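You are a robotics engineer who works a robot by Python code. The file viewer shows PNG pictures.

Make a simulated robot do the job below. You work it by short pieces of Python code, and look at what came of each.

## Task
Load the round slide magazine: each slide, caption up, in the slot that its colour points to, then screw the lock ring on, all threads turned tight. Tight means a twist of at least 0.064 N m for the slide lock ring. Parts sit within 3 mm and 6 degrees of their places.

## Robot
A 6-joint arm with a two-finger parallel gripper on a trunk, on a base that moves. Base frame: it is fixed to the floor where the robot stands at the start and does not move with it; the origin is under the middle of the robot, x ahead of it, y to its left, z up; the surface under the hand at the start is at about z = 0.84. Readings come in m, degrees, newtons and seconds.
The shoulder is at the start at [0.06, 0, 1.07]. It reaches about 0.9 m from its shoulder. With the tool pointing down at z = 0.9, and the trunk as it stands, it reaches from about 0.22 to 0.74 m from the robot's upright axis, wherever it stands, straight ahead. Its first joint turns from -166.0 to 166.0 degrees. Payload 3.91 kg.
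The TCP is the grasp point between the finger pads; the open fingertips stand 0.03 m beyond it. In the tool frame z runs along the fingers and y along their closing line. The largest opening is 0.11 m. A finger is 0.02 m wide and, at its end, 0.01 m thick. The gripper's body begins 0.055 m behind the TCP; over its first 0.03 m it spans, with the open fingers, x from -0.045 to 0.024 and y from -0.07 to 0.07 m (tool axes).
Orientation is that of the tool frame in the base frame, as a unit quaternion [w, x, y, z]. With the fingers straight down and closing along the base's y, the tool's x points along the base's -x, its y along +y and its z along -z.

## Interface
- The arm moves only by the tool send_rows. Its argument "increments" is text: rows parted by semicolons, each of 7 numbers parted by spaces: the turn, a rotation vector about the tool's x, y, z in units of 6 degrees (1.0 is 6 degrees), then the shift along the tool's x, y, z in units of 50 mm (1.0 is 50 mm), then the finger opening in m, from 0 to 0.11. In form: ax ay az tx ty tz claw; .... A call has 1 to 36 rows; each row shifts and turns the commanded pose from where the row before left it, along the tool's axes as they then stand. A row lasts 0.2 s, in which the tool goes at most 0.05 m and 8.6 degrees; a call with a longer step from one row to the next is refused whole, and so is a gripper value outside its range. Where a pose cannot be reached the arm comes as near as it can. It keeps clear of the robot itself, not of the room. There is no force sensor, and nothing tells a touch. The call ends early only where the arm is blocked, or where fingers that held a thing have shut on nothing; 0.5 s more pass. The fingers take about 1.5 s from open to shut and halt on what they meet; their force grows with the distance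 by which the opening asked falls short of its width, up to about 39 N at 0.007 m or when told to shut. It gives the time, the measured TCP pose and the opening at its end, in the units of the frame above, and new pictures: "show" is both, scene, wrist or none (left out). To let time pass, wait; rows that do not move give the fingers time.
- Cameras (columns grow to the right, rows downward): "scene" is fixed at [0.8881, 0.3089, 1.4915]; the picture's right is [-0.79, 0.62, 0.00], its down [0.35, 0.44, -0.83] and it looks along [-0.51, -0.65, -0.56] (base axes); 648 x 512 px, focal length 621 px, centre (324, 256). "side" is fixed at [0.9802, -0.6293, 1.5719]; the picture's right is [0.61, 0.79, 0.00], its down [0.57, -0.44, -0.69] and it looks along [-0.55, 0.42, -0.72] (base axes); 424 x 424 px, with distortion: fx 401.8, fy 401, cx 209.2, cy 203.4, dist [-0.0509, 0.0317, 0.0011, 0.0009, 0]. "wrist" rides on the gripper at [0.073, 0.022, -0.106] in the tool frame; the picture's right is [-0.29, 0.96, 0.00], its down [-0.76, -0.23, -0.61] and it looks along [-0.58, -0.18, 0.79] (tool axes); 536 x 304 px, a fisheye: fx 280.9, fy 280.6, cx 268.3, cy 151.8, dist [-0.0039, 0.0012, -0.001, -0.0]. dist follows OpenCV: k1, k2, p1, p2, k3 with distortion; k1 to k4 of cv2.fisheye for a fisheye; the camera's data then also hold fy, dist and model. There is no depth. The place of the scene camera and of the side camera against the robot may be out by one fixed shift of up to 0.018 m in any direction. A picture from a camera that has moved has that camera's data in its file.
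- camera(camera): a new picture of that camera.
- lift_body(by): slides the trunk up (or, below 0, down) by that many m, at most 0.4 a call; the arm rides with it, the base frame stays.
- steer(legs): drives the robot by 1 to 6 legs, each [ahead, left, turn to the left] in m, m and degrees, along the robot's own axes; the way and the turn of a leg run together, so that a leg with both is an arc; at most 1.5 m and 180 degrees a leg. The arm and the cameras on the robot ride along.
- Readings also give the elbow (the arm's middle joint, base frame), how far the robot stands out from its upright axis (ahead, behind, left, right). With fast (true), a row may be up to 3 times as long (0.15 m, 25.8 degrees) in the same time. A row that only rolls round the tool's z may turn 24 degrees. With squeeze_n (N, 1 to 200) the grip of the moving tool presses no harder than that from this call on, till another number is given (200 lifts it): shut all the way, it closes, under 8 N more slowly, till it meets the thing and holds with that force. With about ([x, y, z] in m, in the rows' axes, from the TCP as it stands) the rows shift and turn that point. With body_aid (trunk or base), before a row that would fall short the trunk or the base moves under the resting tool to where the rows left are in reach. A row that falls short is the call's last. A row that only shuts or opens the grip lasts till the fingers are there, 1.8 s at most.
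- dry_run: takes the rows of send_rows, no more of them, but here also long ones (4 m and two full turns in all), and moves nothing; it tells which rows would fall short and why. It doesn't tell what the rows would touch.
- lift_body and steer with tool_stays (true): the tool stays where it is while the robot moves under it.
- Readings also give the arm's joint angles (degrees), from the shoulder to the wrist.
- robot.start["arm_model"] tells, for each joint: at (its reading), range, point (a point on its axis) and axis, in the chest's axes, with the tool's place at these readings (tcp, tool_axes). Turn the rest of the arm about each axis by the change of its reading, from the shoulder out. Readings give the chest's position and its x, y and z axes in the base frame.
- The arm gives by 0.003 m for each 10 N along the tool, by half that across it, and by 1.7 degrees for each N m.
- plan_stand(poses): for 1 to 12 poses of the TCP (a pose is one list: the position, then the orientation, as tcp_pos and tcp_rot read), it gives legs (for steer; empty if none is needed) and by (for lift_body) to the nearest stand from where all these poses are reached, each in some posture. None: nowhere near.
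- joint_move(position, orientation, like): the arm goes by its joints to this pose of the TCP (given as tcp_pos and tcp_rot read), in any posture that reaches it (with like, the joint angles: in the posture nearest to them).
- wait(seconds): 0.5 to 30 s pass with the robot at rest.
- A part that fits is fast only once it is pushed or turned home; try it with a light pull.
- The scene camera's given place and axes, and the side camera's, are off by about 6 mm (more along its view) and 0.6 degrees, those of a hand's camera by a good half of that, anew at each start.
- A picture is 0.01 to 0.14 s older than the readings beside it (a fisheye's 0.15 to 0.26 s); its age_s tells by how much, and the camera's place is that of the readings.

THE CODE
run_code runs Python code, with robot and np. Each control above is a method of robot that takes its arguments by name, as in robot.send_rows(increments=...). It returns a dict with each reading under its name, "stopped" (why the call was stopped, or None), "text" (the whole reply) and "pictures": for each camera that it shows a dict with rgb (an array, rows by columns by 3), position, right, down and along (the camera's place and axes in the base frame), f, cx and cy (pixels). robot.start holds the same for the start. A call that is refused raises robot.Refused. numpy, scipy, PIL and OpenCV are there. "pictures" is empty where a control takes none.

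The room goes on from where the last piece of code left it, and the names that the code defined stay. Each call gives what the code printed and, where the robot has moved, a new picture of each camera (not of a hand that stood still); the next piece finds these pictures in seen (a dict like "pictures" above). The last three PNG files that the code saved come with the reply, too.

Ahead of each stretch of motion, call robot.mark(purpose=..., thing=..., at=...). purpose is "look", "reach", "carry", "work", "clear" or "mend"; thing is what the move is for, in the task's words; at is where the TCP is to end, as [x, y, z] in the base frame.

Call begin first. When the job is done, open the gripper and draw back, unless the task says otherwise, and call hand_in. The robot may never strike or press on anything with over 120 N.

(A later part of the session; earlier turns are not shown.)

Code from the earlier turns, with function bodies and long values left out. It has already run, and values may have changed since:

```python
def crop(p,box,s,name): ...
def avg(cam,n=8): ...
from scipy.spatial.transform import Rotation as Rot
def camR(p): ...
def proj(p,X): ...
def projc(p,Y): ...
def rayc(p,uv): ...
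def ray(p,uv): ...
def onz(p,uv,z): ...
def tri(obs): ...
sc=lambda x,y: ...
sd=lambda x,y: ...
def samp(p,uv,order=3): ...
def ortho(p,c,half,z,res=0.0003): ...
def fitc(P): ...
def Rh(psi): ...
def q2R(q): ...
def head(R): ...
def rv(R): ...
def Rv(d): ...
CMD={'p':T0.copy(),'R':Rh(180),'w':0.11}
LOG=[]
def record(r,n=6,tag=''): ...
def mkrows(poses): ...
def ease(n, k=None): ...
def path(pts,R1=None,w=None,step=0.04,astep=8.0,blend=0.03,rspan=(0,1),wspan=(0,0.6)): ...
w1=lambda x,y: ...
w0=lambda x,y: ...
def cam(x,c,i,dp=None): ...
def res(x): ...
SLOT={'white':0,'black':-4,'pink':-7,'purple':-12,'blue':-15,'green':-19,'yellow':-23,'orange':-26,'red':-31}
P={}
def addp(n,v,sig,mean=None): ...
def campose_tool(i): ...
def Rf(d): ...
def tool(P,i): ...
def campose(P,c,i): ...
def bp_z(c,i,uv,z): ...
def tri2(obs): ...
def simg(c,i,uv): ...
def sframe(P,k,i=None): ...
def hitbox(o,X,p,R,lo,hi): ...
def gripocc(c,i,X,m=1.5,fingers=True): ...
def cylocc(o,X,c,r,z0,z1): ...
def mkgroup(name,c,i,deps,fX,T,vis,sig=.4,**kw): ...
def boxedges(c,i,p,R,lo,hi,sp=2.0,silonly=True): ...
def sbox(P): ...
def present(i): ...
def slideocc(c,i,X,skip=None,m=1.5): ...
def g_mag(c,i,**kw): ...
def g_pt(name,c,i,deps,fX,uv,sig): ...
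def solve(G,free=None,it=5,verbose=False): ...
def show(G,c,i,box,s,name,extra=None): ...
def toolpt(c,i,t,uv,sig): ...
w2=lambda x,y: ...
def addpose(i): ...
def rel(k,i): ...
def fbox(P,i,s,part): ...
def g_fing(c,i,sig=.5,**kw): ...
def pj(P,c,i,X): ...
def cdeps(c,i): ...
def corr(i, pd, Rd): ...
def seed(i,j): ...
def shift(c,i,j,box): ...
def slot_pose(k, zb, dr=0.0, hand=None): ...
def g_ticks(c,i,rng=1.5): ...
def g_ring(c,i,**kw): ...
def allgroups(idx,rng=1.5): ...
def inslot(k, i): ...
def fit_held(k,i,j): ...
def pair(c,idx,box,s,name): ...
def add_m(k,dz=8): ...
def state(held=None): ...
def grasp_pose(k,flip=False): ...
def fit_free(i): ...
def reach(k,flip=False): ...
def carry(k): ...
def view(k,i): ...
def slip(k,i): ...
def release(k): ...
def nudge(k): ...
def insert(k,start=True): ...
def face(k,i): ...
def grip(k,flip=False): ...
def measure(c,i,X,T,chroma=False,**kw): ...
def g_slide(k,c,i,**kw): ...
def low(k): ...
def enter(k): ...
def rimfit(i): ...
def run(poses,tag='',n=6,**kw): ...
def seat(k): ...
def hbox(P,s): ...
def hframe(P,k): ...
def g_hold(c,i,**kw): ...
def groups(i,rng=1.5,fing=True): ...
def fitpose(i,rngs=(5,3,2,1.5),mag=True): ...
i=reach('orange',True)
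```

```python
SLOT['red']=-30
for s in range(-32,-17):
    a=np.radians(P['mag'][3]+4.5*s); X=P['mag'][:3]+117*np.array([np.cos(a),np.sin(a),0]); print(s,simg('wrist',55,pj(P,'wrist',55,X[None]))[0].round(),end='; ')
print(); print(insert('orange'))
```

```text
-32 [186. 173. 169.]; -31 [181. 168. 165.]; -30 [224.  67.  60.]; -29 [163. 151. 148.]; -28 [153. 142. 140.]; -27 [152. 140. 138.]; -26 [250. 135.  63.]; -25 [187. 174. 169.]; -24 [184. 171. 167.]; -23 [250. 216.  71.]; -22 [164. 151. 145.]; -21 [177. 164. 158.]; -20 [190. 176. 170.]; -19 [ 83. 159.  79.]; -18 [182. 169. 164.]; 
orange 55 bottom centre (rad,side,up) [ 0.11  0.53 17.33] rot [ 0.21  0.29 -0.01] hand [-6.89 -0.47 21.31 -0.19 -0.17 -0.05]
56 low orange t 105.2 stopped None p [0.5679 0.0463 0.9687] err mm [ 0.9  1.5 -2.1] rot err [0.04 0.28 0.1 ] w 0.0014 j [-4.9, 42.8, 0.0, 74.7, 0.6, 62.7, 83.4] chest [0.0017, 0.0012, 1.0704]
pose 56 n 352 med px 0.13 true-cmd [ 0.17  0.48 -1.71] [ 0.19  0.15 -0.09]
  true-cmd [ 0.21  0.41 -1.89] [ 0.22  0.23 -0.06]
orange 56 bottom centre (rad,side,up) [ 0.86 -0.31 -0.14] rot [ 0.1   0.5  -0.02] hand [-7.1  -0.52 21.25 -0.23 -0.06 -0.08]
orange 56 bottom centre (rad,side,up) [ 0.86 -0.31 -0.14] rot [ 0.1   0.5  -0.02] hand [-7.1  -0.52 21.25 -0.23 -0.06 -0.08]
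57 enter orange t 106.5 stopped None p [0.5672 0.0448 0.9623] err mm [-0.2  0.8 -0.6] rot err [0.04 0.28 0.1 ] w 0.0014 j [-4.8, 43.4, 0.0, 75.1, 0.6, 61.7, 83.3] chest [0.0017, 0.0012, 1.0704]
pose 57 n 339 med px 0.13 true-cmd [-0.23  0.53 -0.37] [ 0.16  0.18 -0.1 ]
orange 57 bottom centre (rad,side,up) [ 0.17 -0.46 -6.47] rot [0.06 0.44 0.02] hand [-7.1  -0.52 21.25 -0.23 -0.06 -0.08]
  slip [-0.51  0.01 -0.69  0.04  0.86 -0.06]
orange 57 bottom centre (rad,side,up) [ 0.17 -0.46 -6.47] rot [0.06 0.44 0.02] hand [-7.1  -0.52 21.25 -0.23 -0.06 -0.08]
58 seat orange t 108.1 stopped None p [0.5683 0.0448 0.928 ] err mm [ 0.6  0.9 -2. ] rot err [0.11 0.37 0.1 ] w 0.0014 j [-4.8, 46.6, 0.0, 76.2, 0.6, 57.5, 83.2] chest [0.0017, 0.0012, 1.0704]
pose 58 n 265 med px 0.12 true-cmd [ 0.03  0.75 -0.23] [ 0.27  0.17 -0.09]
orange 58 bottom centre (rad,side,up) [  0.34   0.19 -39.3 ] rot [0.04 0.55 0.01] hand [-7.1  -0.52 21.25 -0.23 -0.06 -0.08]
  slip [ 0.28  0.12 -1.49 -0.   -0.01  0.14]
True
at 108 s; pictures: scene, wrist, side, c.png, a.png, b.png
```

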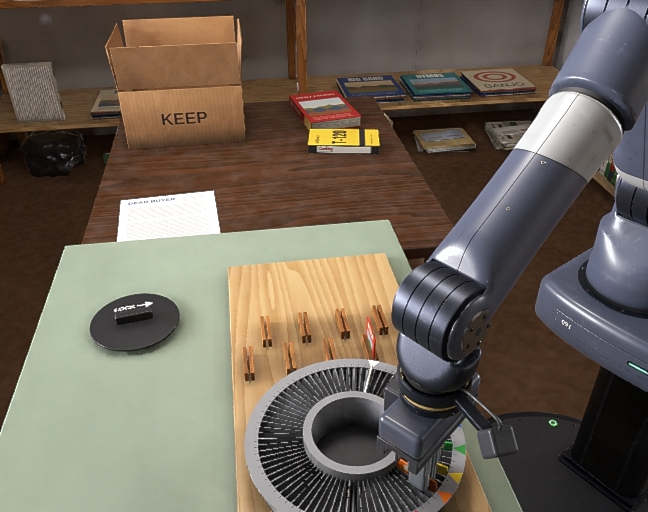

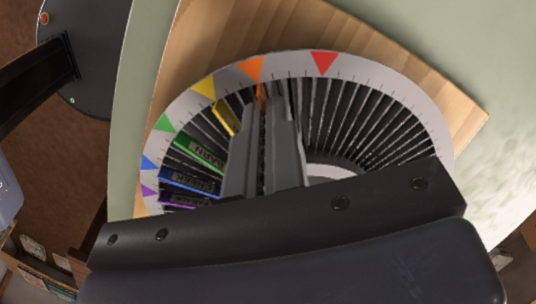

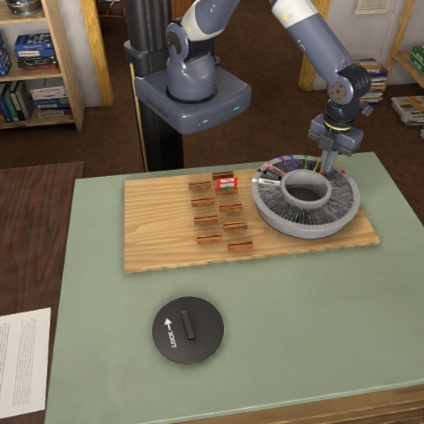

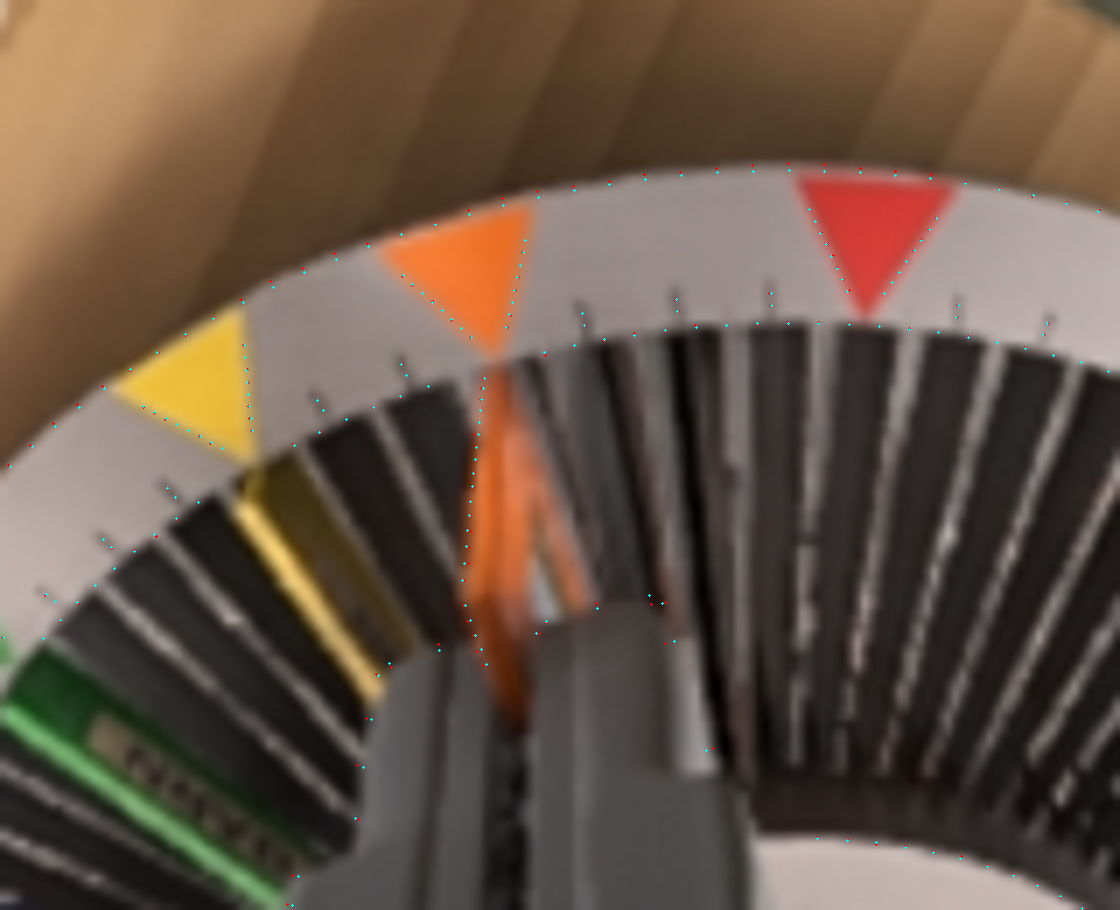

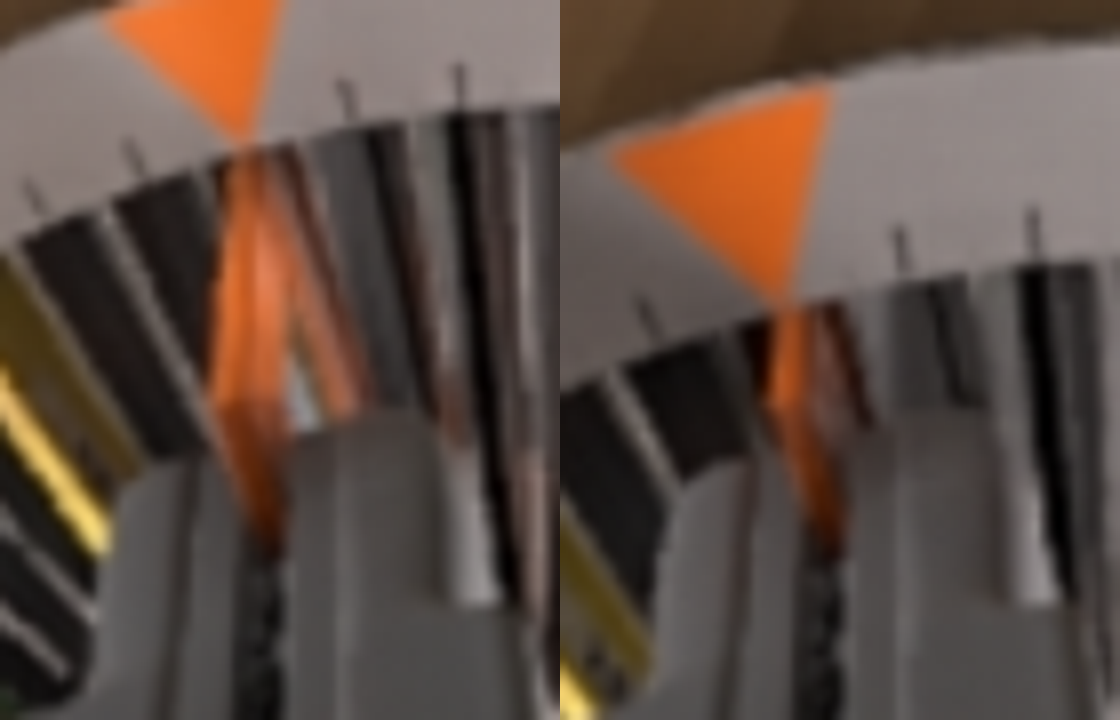

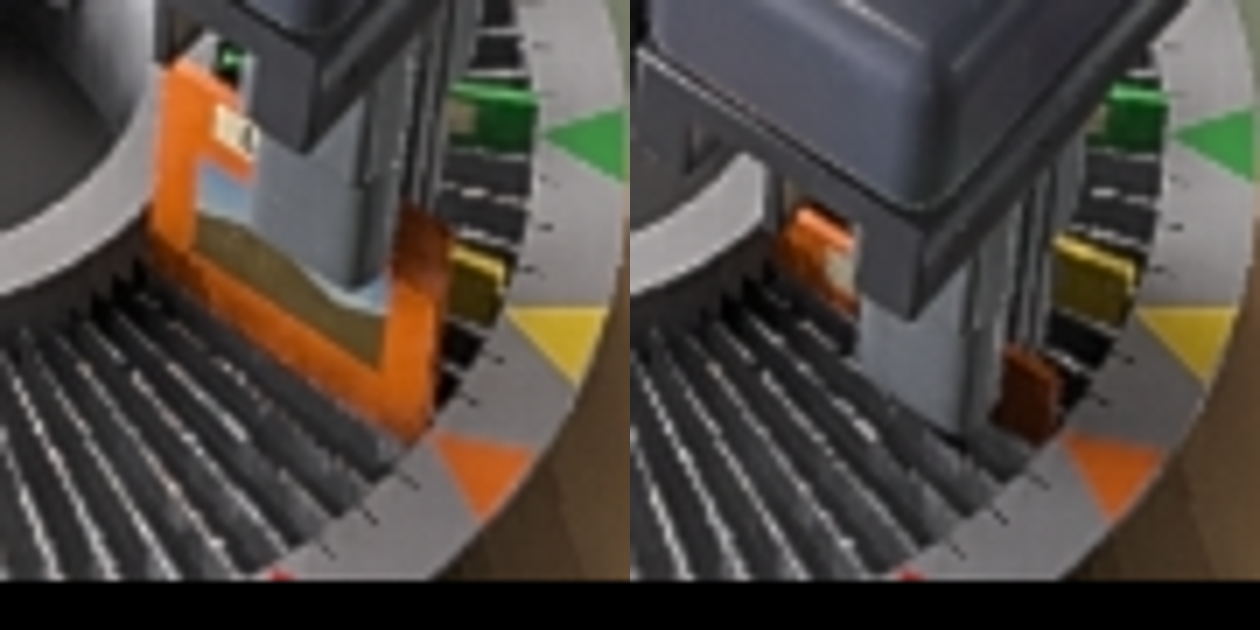

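```python
release('orange'); OFF=np.array([-.2,.7,-.7]); i=reach('red',True); crop(LOG[i]['scene'],(260,280,480,512),5,'b.png')
```

```text
59 release orange t 109.0 stopped None p [0.5689 0.0451 0.9298] err mm [ 1.2  1.2 -0.2] rot err [-0.02  0.03  0.1 ] w 0.0069 j [-4.9, 46.4, 0.0, 76.4, 0.4, 57.3, 83.5] chest [0.0018, 0.0012, 1.0704]
pose 59 n 260 med px 0.14 true-cmd [-0.55  0.82 -1.08] [ 0.    0.01 -0.09]
60 at red t 113.1 stopped None p [ 0.4509 -0.1645  0.923 ] err mm [-1.   2.4  0.6] rot err [ 0.2   0.12 -0.04] w 0.0178 j [23.1, 37.5, 0.0, 95.2, 0.4, 47.4, 96.0] chest [0.0005, -0.0002, 1.0701]
pose 60 n 335 med px 0.24 true-cmd [ 0.21 -0.27 -1.52] [ 0.67 -0.03  0.01]
  true-cmd [ 0.22 -0.28 -1.39] [ 0.68 -0.03  0.02]
slide in tool (array([-5.57, -0.94, 20.75]), array([   0.94,   -0.51, -179.94]))
at 113 s; pictures: scene, wrist, side, a.png, c.png, b.png
```

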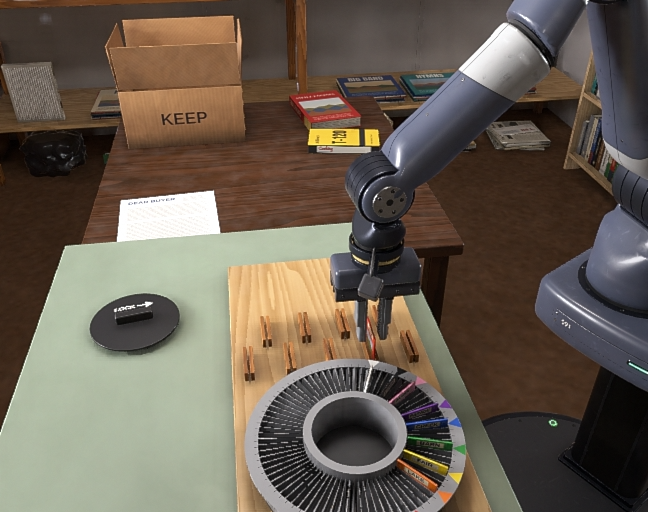

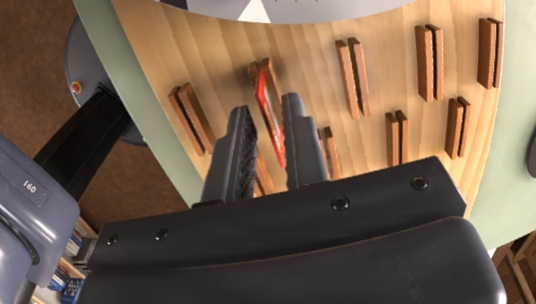

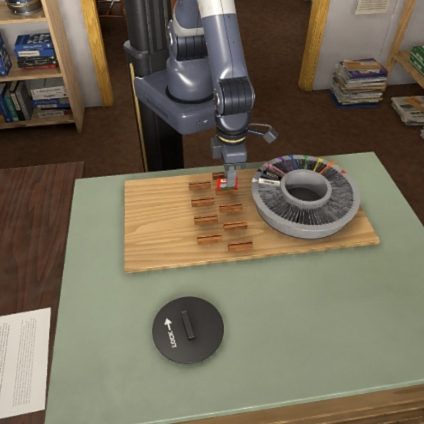

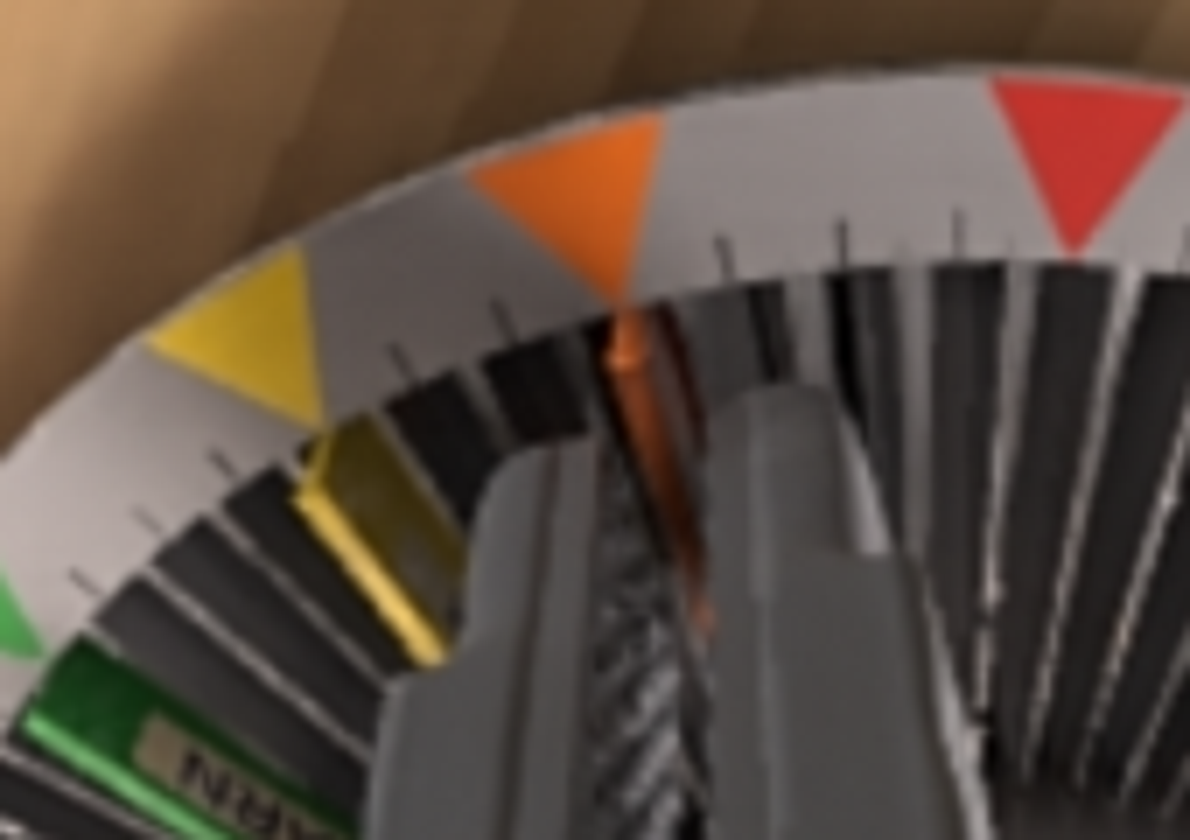

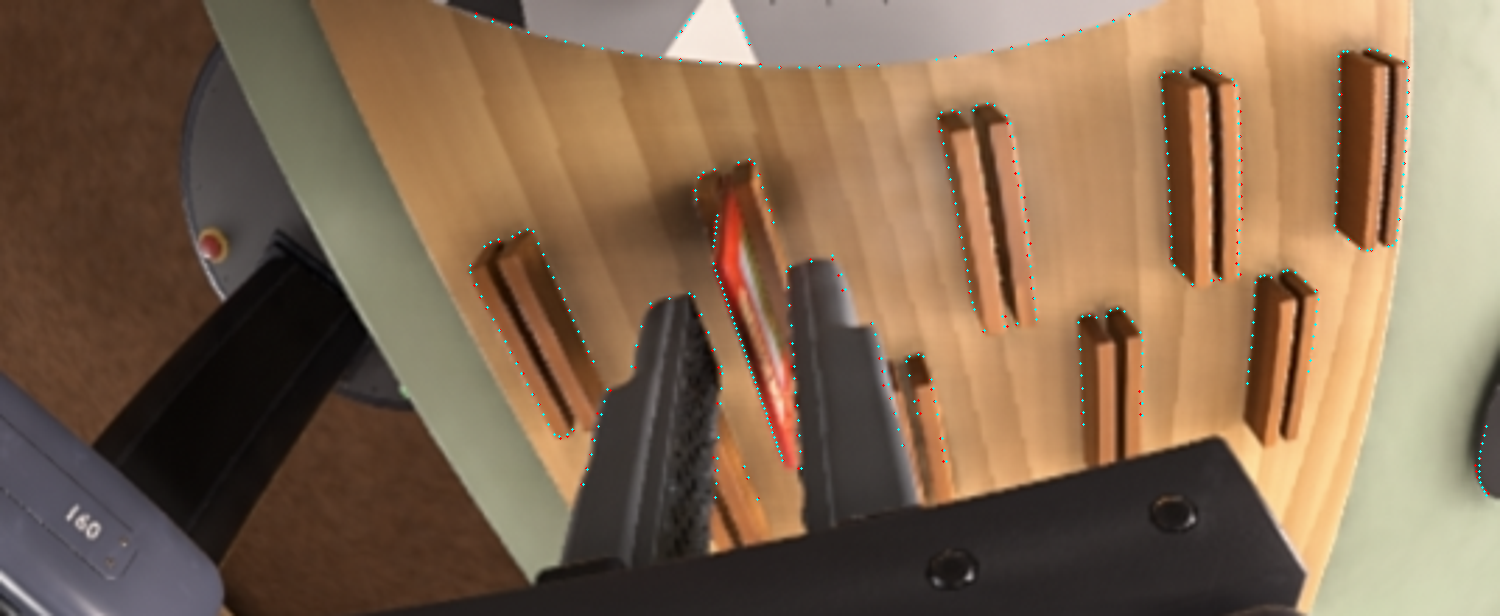

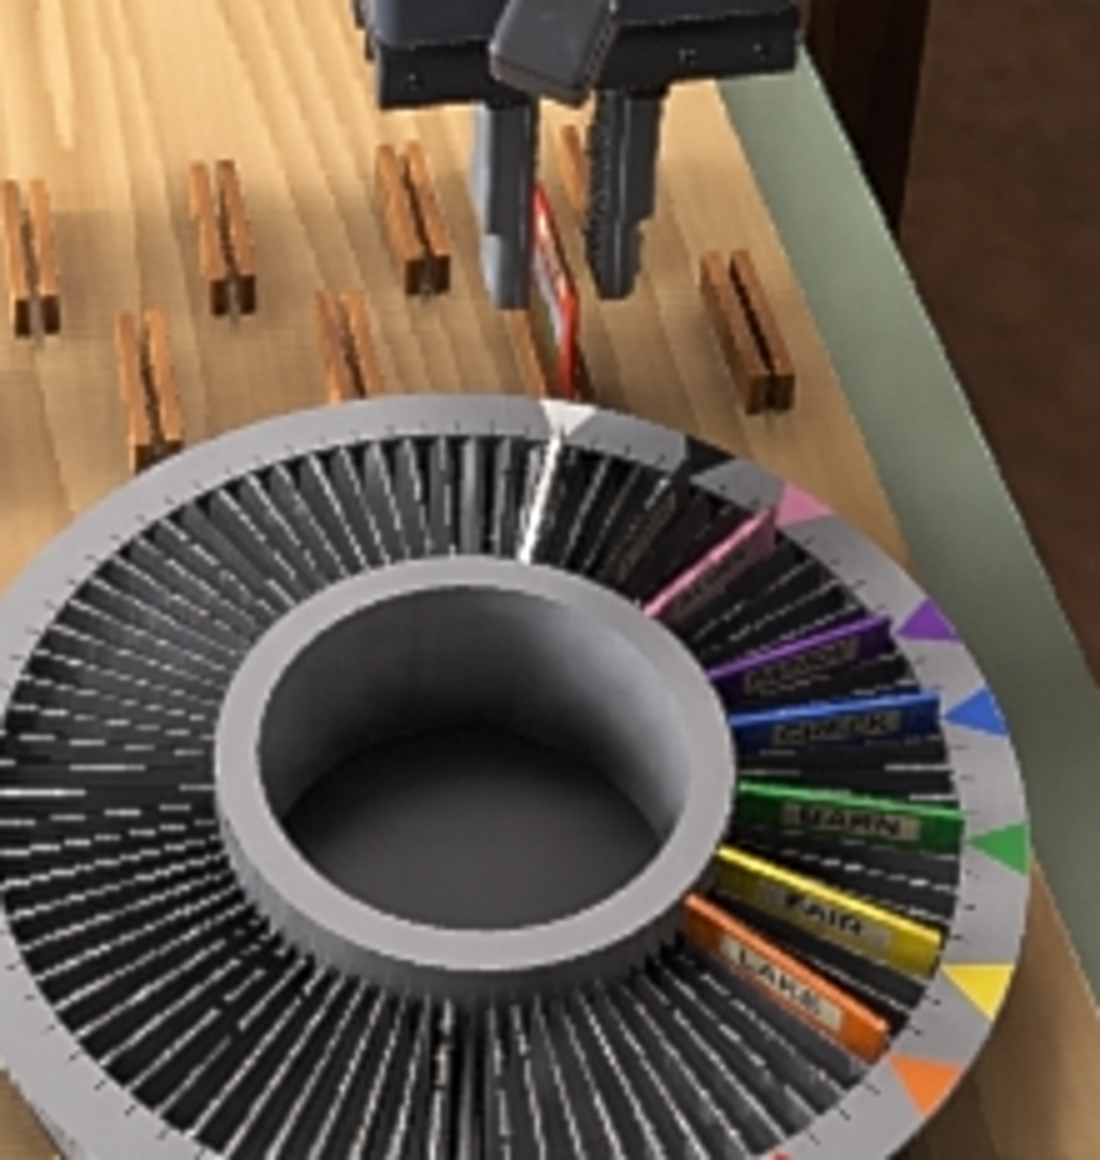

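```python
P['s_red'][:3]+=Rh(60.7)[:,1]*.5
OFF=np.array([-.1,.6,-.7]); grip('red',True); carry('red')
```

```text
61 grip red t 114.1 stopped None p [ 0.4513 -0.1646  0.9229] err mm [-0.6  2.3  0.5] rot err [ 0.26  0.02 -0.04] w 0.0012 j [23.1, 37.6, 0.0, 95.0, 0.2, 47.6, 96.1] chest [0.0004, -0.0002, 1.0701]
pose 61 n 324 med px 0.27 true-cmd [ 0.23  0.21 -1.11] [ 0.69  0.07 -0.01]
in hand [-5.96 -0.16 21.03] [-0.38 -0.53  0.01]
62 hover red t 117.7 stopped None p [0.5961 0.0464 0.984 ] err mm [-0.2  1.3 -1.5] rot err [0.04 0.1  0.19] w 0.0016 j [-4.7, 45.4, 0.0, 67.2, 0.6, 67.3, 101.4] chest [0.0003, 0.0007, 1.0706]
pose 62 n 369 med px 0.11 true-cmd [-0.15  0.3   0.22] [ 0.09  0.05 -0.28]
  true-cmd [-0.21  0.29 -0.05] [ 0.08  0.09 -0.22]
red 62 bottom centre (rad,side,up) [-0.06 -0.19 16.18] rot [0.07 0.27 0.25] hand [-6.98 -0.4  21.49 -0.18 -0.18  0.03]
at 118 s; pictures: scene, wrist, side, c.png, a.png, b.png
```

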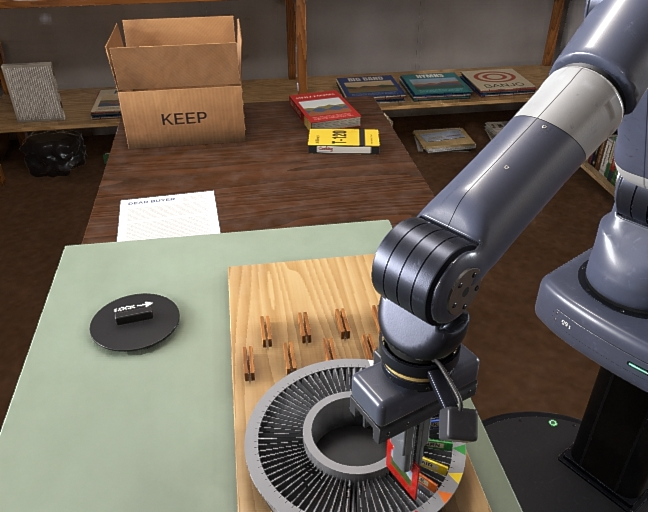

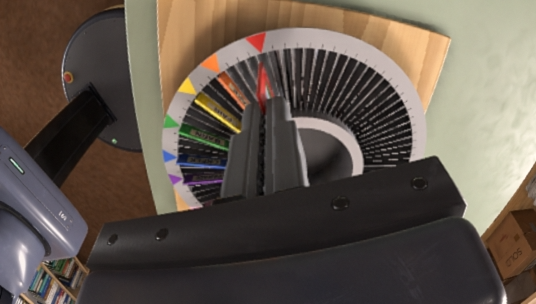

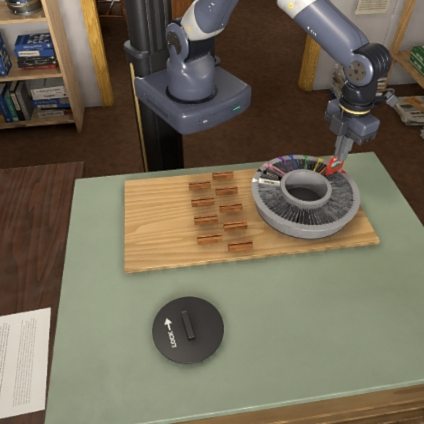

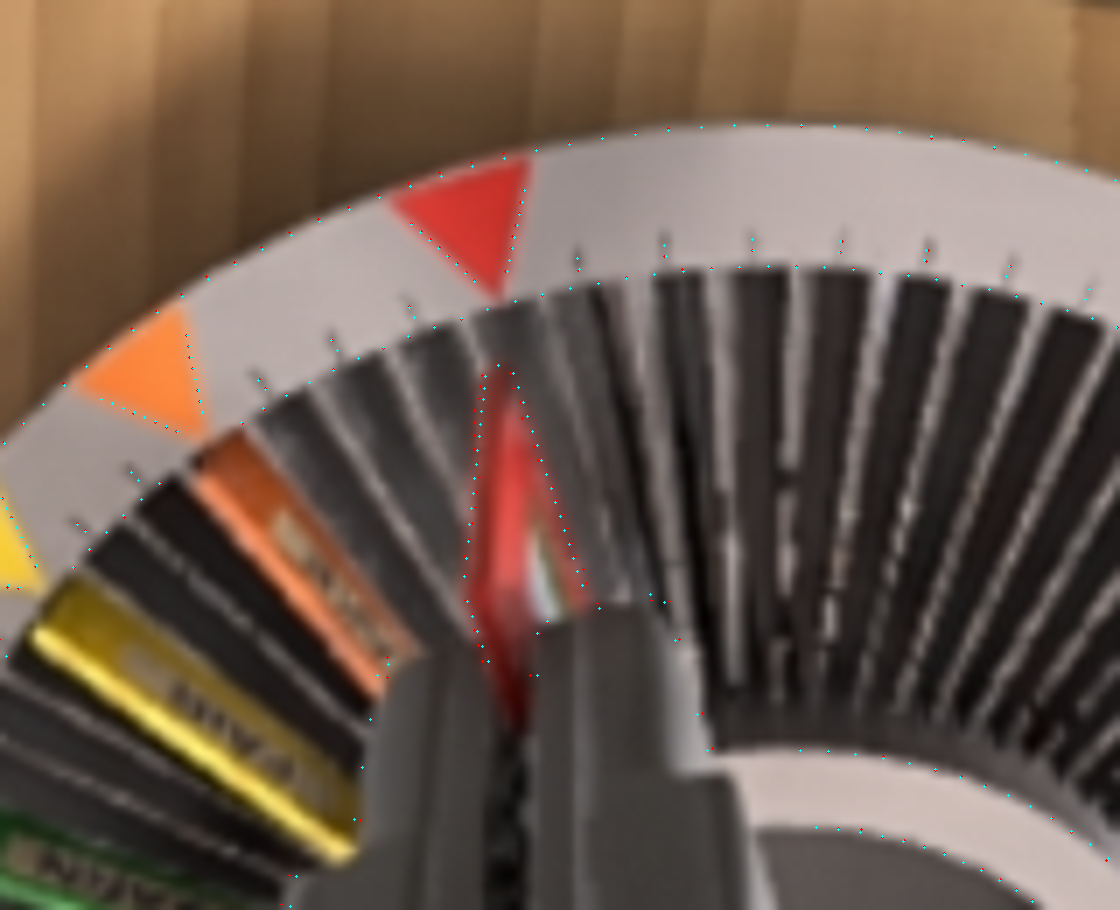

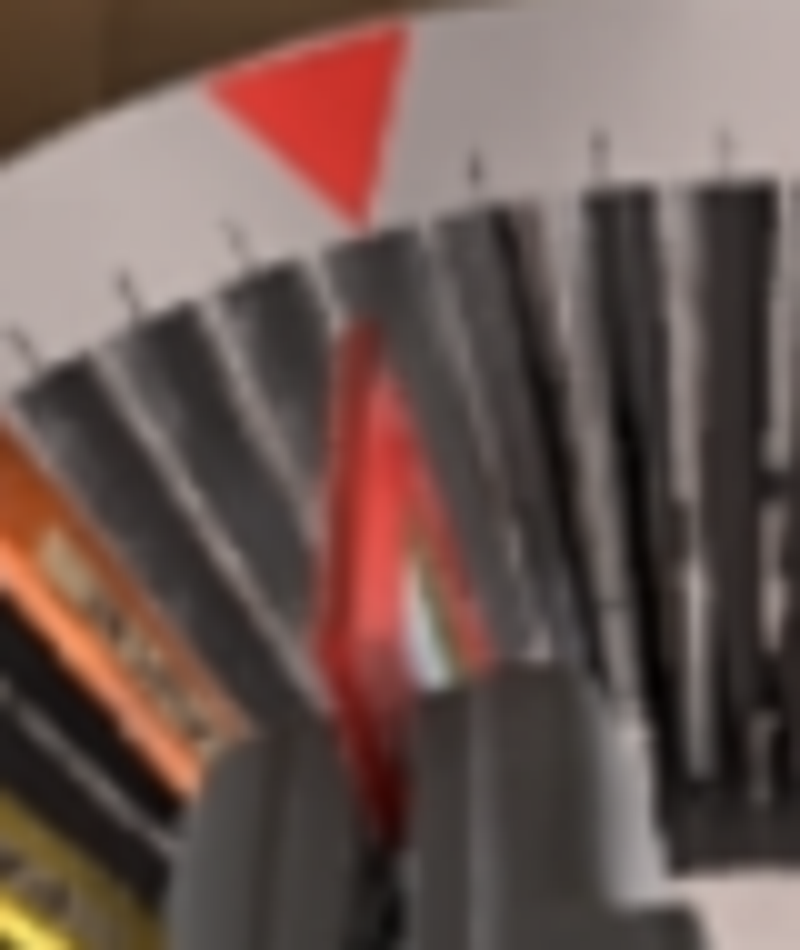

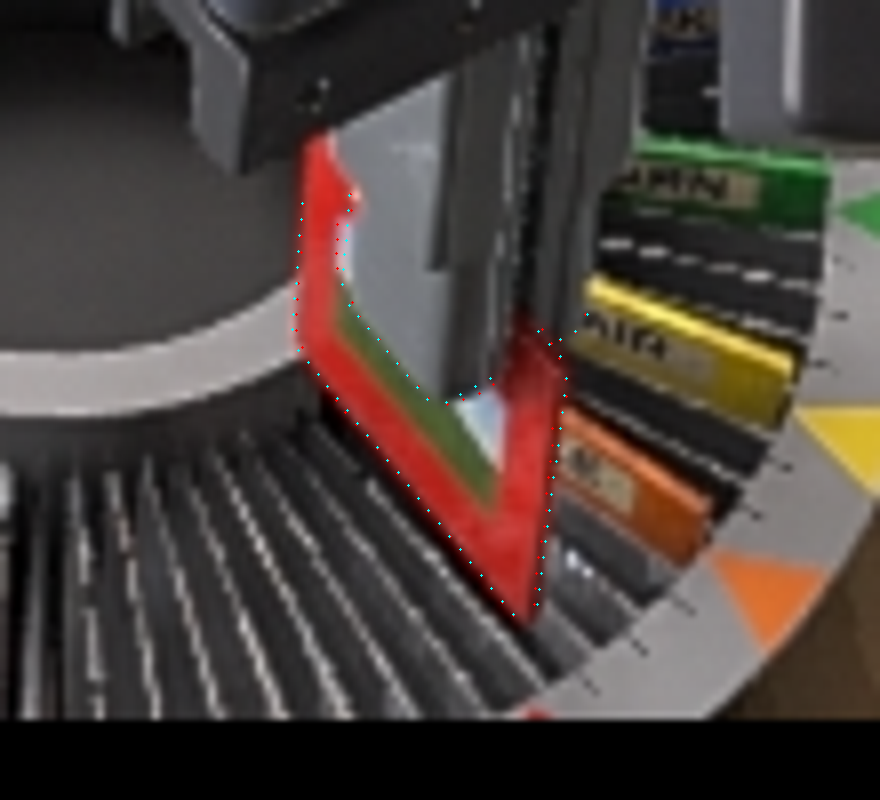

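```python
def low(k):
    i=len(LOG)-1; b=inslot(k,i); Rs=Rh(P['mag'][3]+4.5*SLOT[k]); h=3.6
    pc,Rc=CMD['p']-(Rs[:,0]*(b[0]-.15)+Rs[:,1]*b[1]*.7+[0,0,b[2]-h])*1e-3,CMD['R']
    dz=CMD['p'][2]-pc[2]
    e=run(path([pc+[0,0,dz*.75],pc],Rc,0.,step=0.007,blend=.003),'low '+k); e['present']=state(k);e['free']=True
    b=fit_held(k,i+1,i); view(k,i+1); return b
print(insert('red'))
```

```text
red 62 bottom centre (rad,side,up) [-0.06 -0.19 16.18] rot [0.07 0.27 0.25] hand [-6.98 -0.4  21.49 -0.18 -0.18  0.03]
63 low red t 118.4 stopped None p [0.5954 0.0477 0.9716] err mm [-1.1  2.4 -1.3] rot err [-0.05  0.03  0.19] w 0.0016 j [-4.8, 46.3, 0.0, 67.9, 0.5, 65.8, 101.5] chest [0.0004, 0.0007, 1.0705]
pose 63 n 355 med px 0.11 true-cmd [-0.23  0.41  3.74] [ 0.05 -0.02 -0.26]
  true-cmd [-0.24  0.43  3.37] [-0.    0.05 -0.21]
red 63 bottom centre (rad,side,up) [ 0.06 -0.14  6.42] rot [-0.01  0.38  0.24] hand [-7.26 -0.52 22.09 -0.21  0.01  0.03]
red 63 bottom centre (rad,side,up) [ 0.06 -0.14  6.42] rot [-0.01  0.38  0.24] hand [-7.26 -0.52 22.09 -0.21  0.01  0.03]
64 enter red t 119.5 stopped None p [0.5971 0.0463 0.9583] err mm [ 0.5  1.1 -0.2] rot err [0.04 0.1  0.19] w 0.0016 j [-4.7, 47.5, 0.0, 68.4, 0.5, 64.0, 101.4] chest [0.0004, 0.0007, 1.0706]
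pose 64 n 328 med px 0.12 true-cmd [-0.14  0.27  3.18] [ 0.16 -0.03 -0.3 ]
red 64 bottom centre (rad,side,up) [ 0.04  0.13 -8.21] rot [-0.07  0.55  0.33] hand [-7.26 -0.52 22.09 -0.21  0.01  0.03]
  slip [ 0.46 -0.11 -0.37  0.01 -0.23  0.14]
red 64 bottom centre (rad,side,up) [ 0.04  0.13 -8.21] rot [-0.07  0.55  0.33] hand [-7.26 -0.52 22.09 -0.21  0.01  0.03]
65 seat red t 121.0 stopped None p [0.5957 0.0466 0.9289] err mm [-0.8  1.4 -1.9] rot err [-0.05  0.03  0.19] w 0.0016 j [-4.8, 49.9, 0.0, 69.6, 0.6, 60.4, 101.4] chest [0.0004, 0.0007, 1.0706]
pose 65 n 252 med px 0.11 true-cmd [-0.49  0.49  0.33] [ 0.15 -0.03 -0.27]
red 65 bottom centre (rad,side,up) [  0.17  -0.33 -38.74] rot [-0.07  0.54  0.3 ] hand [-7.26 -0.52 22.09 -0.21  0.01  0.03]
  slip [ 0.75  0.05 -1.44 -0.   -0.06  0.09]
True
at 121 s; pictures: scene, wrist, side, c.png, a.png, b.png
```

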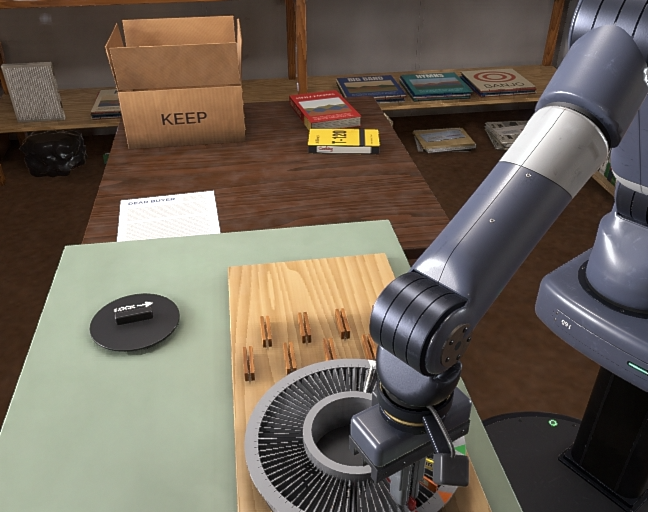

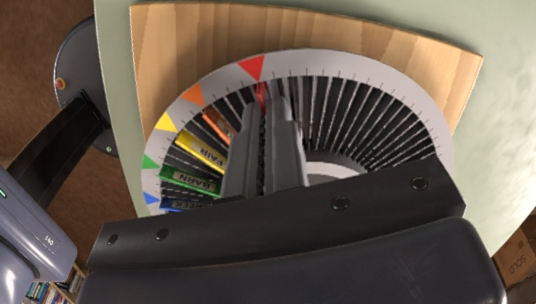

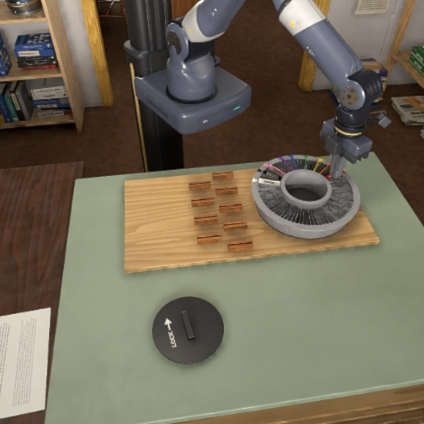

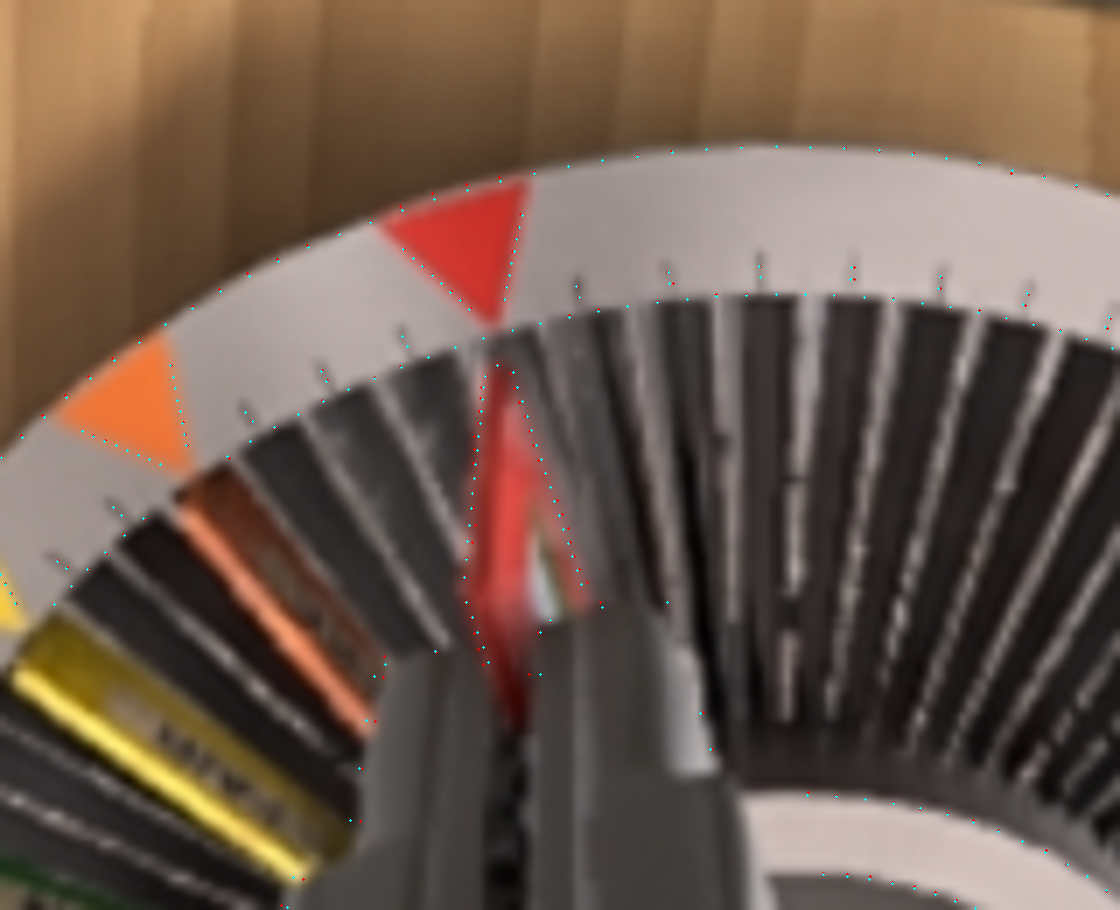

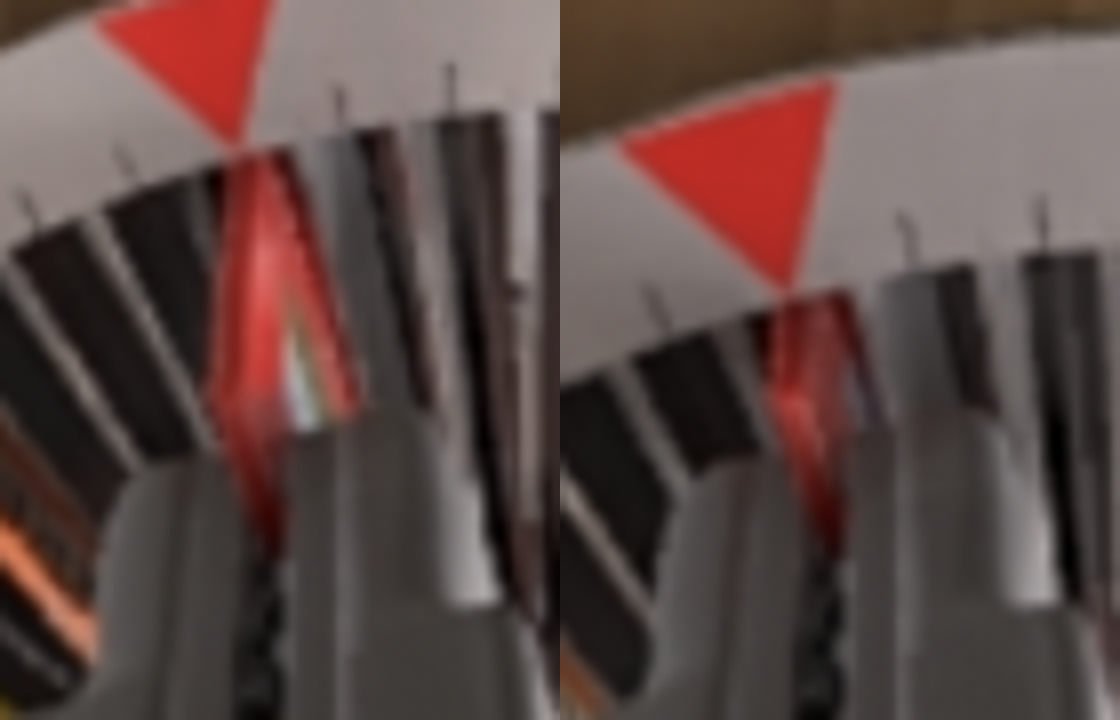

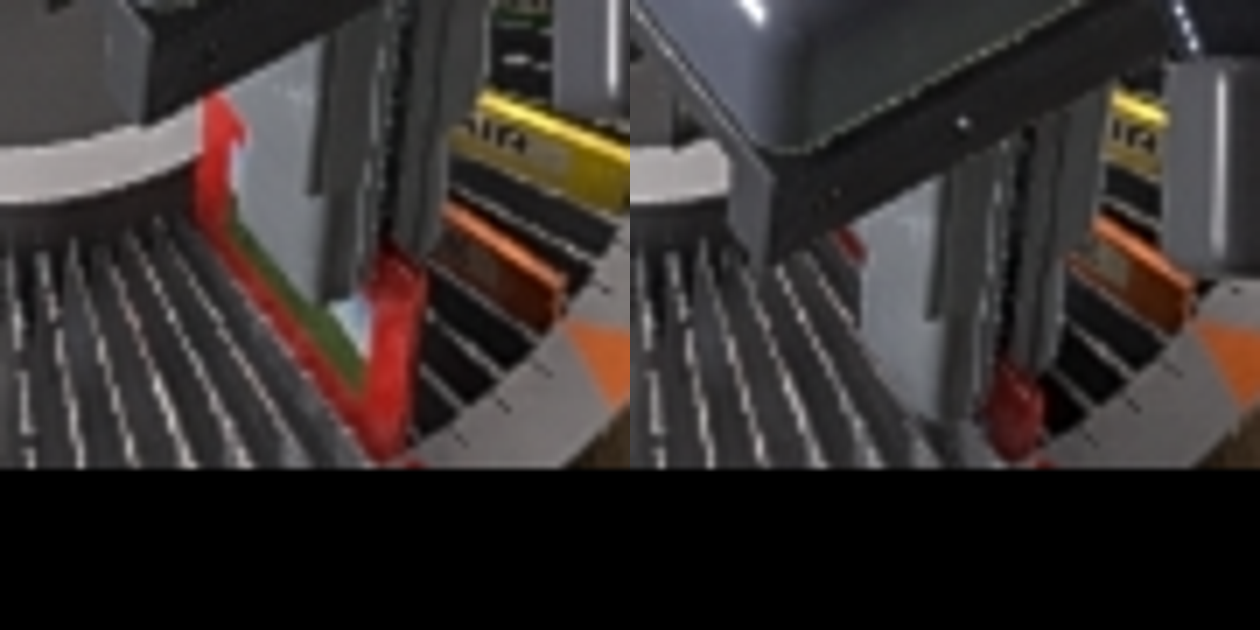

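```python
release('red')
addp('bar',[682.8,-455,340,27.5,6,14,849],[3,3,4,3,2,4,2])
def barbox(P): b=P['bar']; return np.array([-b[3],-b[4],-b[5]]),np.array([b[3],b[4],0])
def barframe(P): b=P['bar']; return np.array([b[0],b[1],b[6]]),Rh(b[2])
def g_bar(c,i,**kw):
    U,T=boxedges(c,i,*barframe(P),*barbox(P),silonly=False)
    def fX(P):
        p,R=barframe(P);lo,hi=barbox(P);return p+(lo+U*(hi-lo))@R.T
    return mkgroup('bar',c,i,['bar'],fX,T,~gripocc(c,i,fX(P),2),**kw)
for rng in (3,2,1.5,1.2):
    G=[g for c,i in [('scene',0),('side',0),('wrist',1),('wrist',2),('wrist',3),('wrist',17),('wrist',53),('wrist',39),('wrist',12)] for g in g_bar(c,i,rng=rng,ming=7)]; S=solve(G,['bar'])
print(P['bar'],S['bar'],P['ring'])
show(G,'wrist',1,(50,5,145,115),9,'c.png')
print('table corner',tri2([('scene',0,np.array([390.,220.5])),('side',0,np.array([74.5,179.]))]))
for c,uv in [('scene',(390,220.5)),('scene',(521,511)),('side',(373,152)),('scene',(64.5,246.5))]: print('green',bp_z(c,0,np.array(uv,float),833))
print('brown',tri2([('scene',0,np.array([463.,243])),('side',0,np.array([84,161.5]))]))
print('chest',tri2([('scene',0,np.array([637.,369])),('side',0,np.array([224,113.]))]))
pr=[0.6828,-0.455,0.882]; 
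def R2q(R): q=Rot.from_matrix(R).as_quat(); return [q[3],q[0],q[1],q[2]]
r=robot.plan_stand(poses=[pr+R2q(Rh(160)),[.6828,-.455,.98]+R2q(Rh(160)),[.585,-.046,.95]+R2q(Rh(160))]); print(r['text'])
crop(LOG[-1]['scene'],(380,180,648,512),3.5,'b.png');crop(LOG[-1]['side'],(0,0,280,230),4,'a.png')
```

```text
66 release red t 122.2 stopped None p [0.5961 0.0465 0.9293] err mm [-0.4  1.3 -1.5] rot err [0.28 0.01 0.26] w 0.0101 j [-4.8, 50.0, 0.0, 69.3, 0.4, 60.8, 101.5] chest [0.0003, 0.0007, 1.0706]
pose 66 n 252 med px 0.12 true-cmd [-0.29  0.61 -0.72] [ 0.02  0.13 -0.27]
[ 682.3184 -454.0948  340.8754   26.697     5.959    13.7971  850.6125] [0.1    0.0661 0.1217 0.1001 0.0401 0.1325 0.1175] [ 682.8223 -455.0005  848.623    67.5858]
table corner (array([ 151.3878, -446.019 ,  834.1742]), [array([-0.3,  0.3]), array([ 0.1, -0.3])])
green [ 149.4193 -447.7368  833.    ]
green [468.4997 113.4281 833.    ]
green [559.0243 281.1189 833.    ]
green [ 692.1567 -753.382   833.    ]
brown (array([   9.5029, -370.0132,  762.1236]), [array([-0.6,  0.4]), array([-0.1, -0.8])])
chest (array([141.1548,  71.1385, 824.5693]), [array([-0.7, -0.4]), array([0. , 0.3])])
legs: None
by: None
at 122 s; pictures: scene, wrist, side, c.png, b.png, a.png
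```

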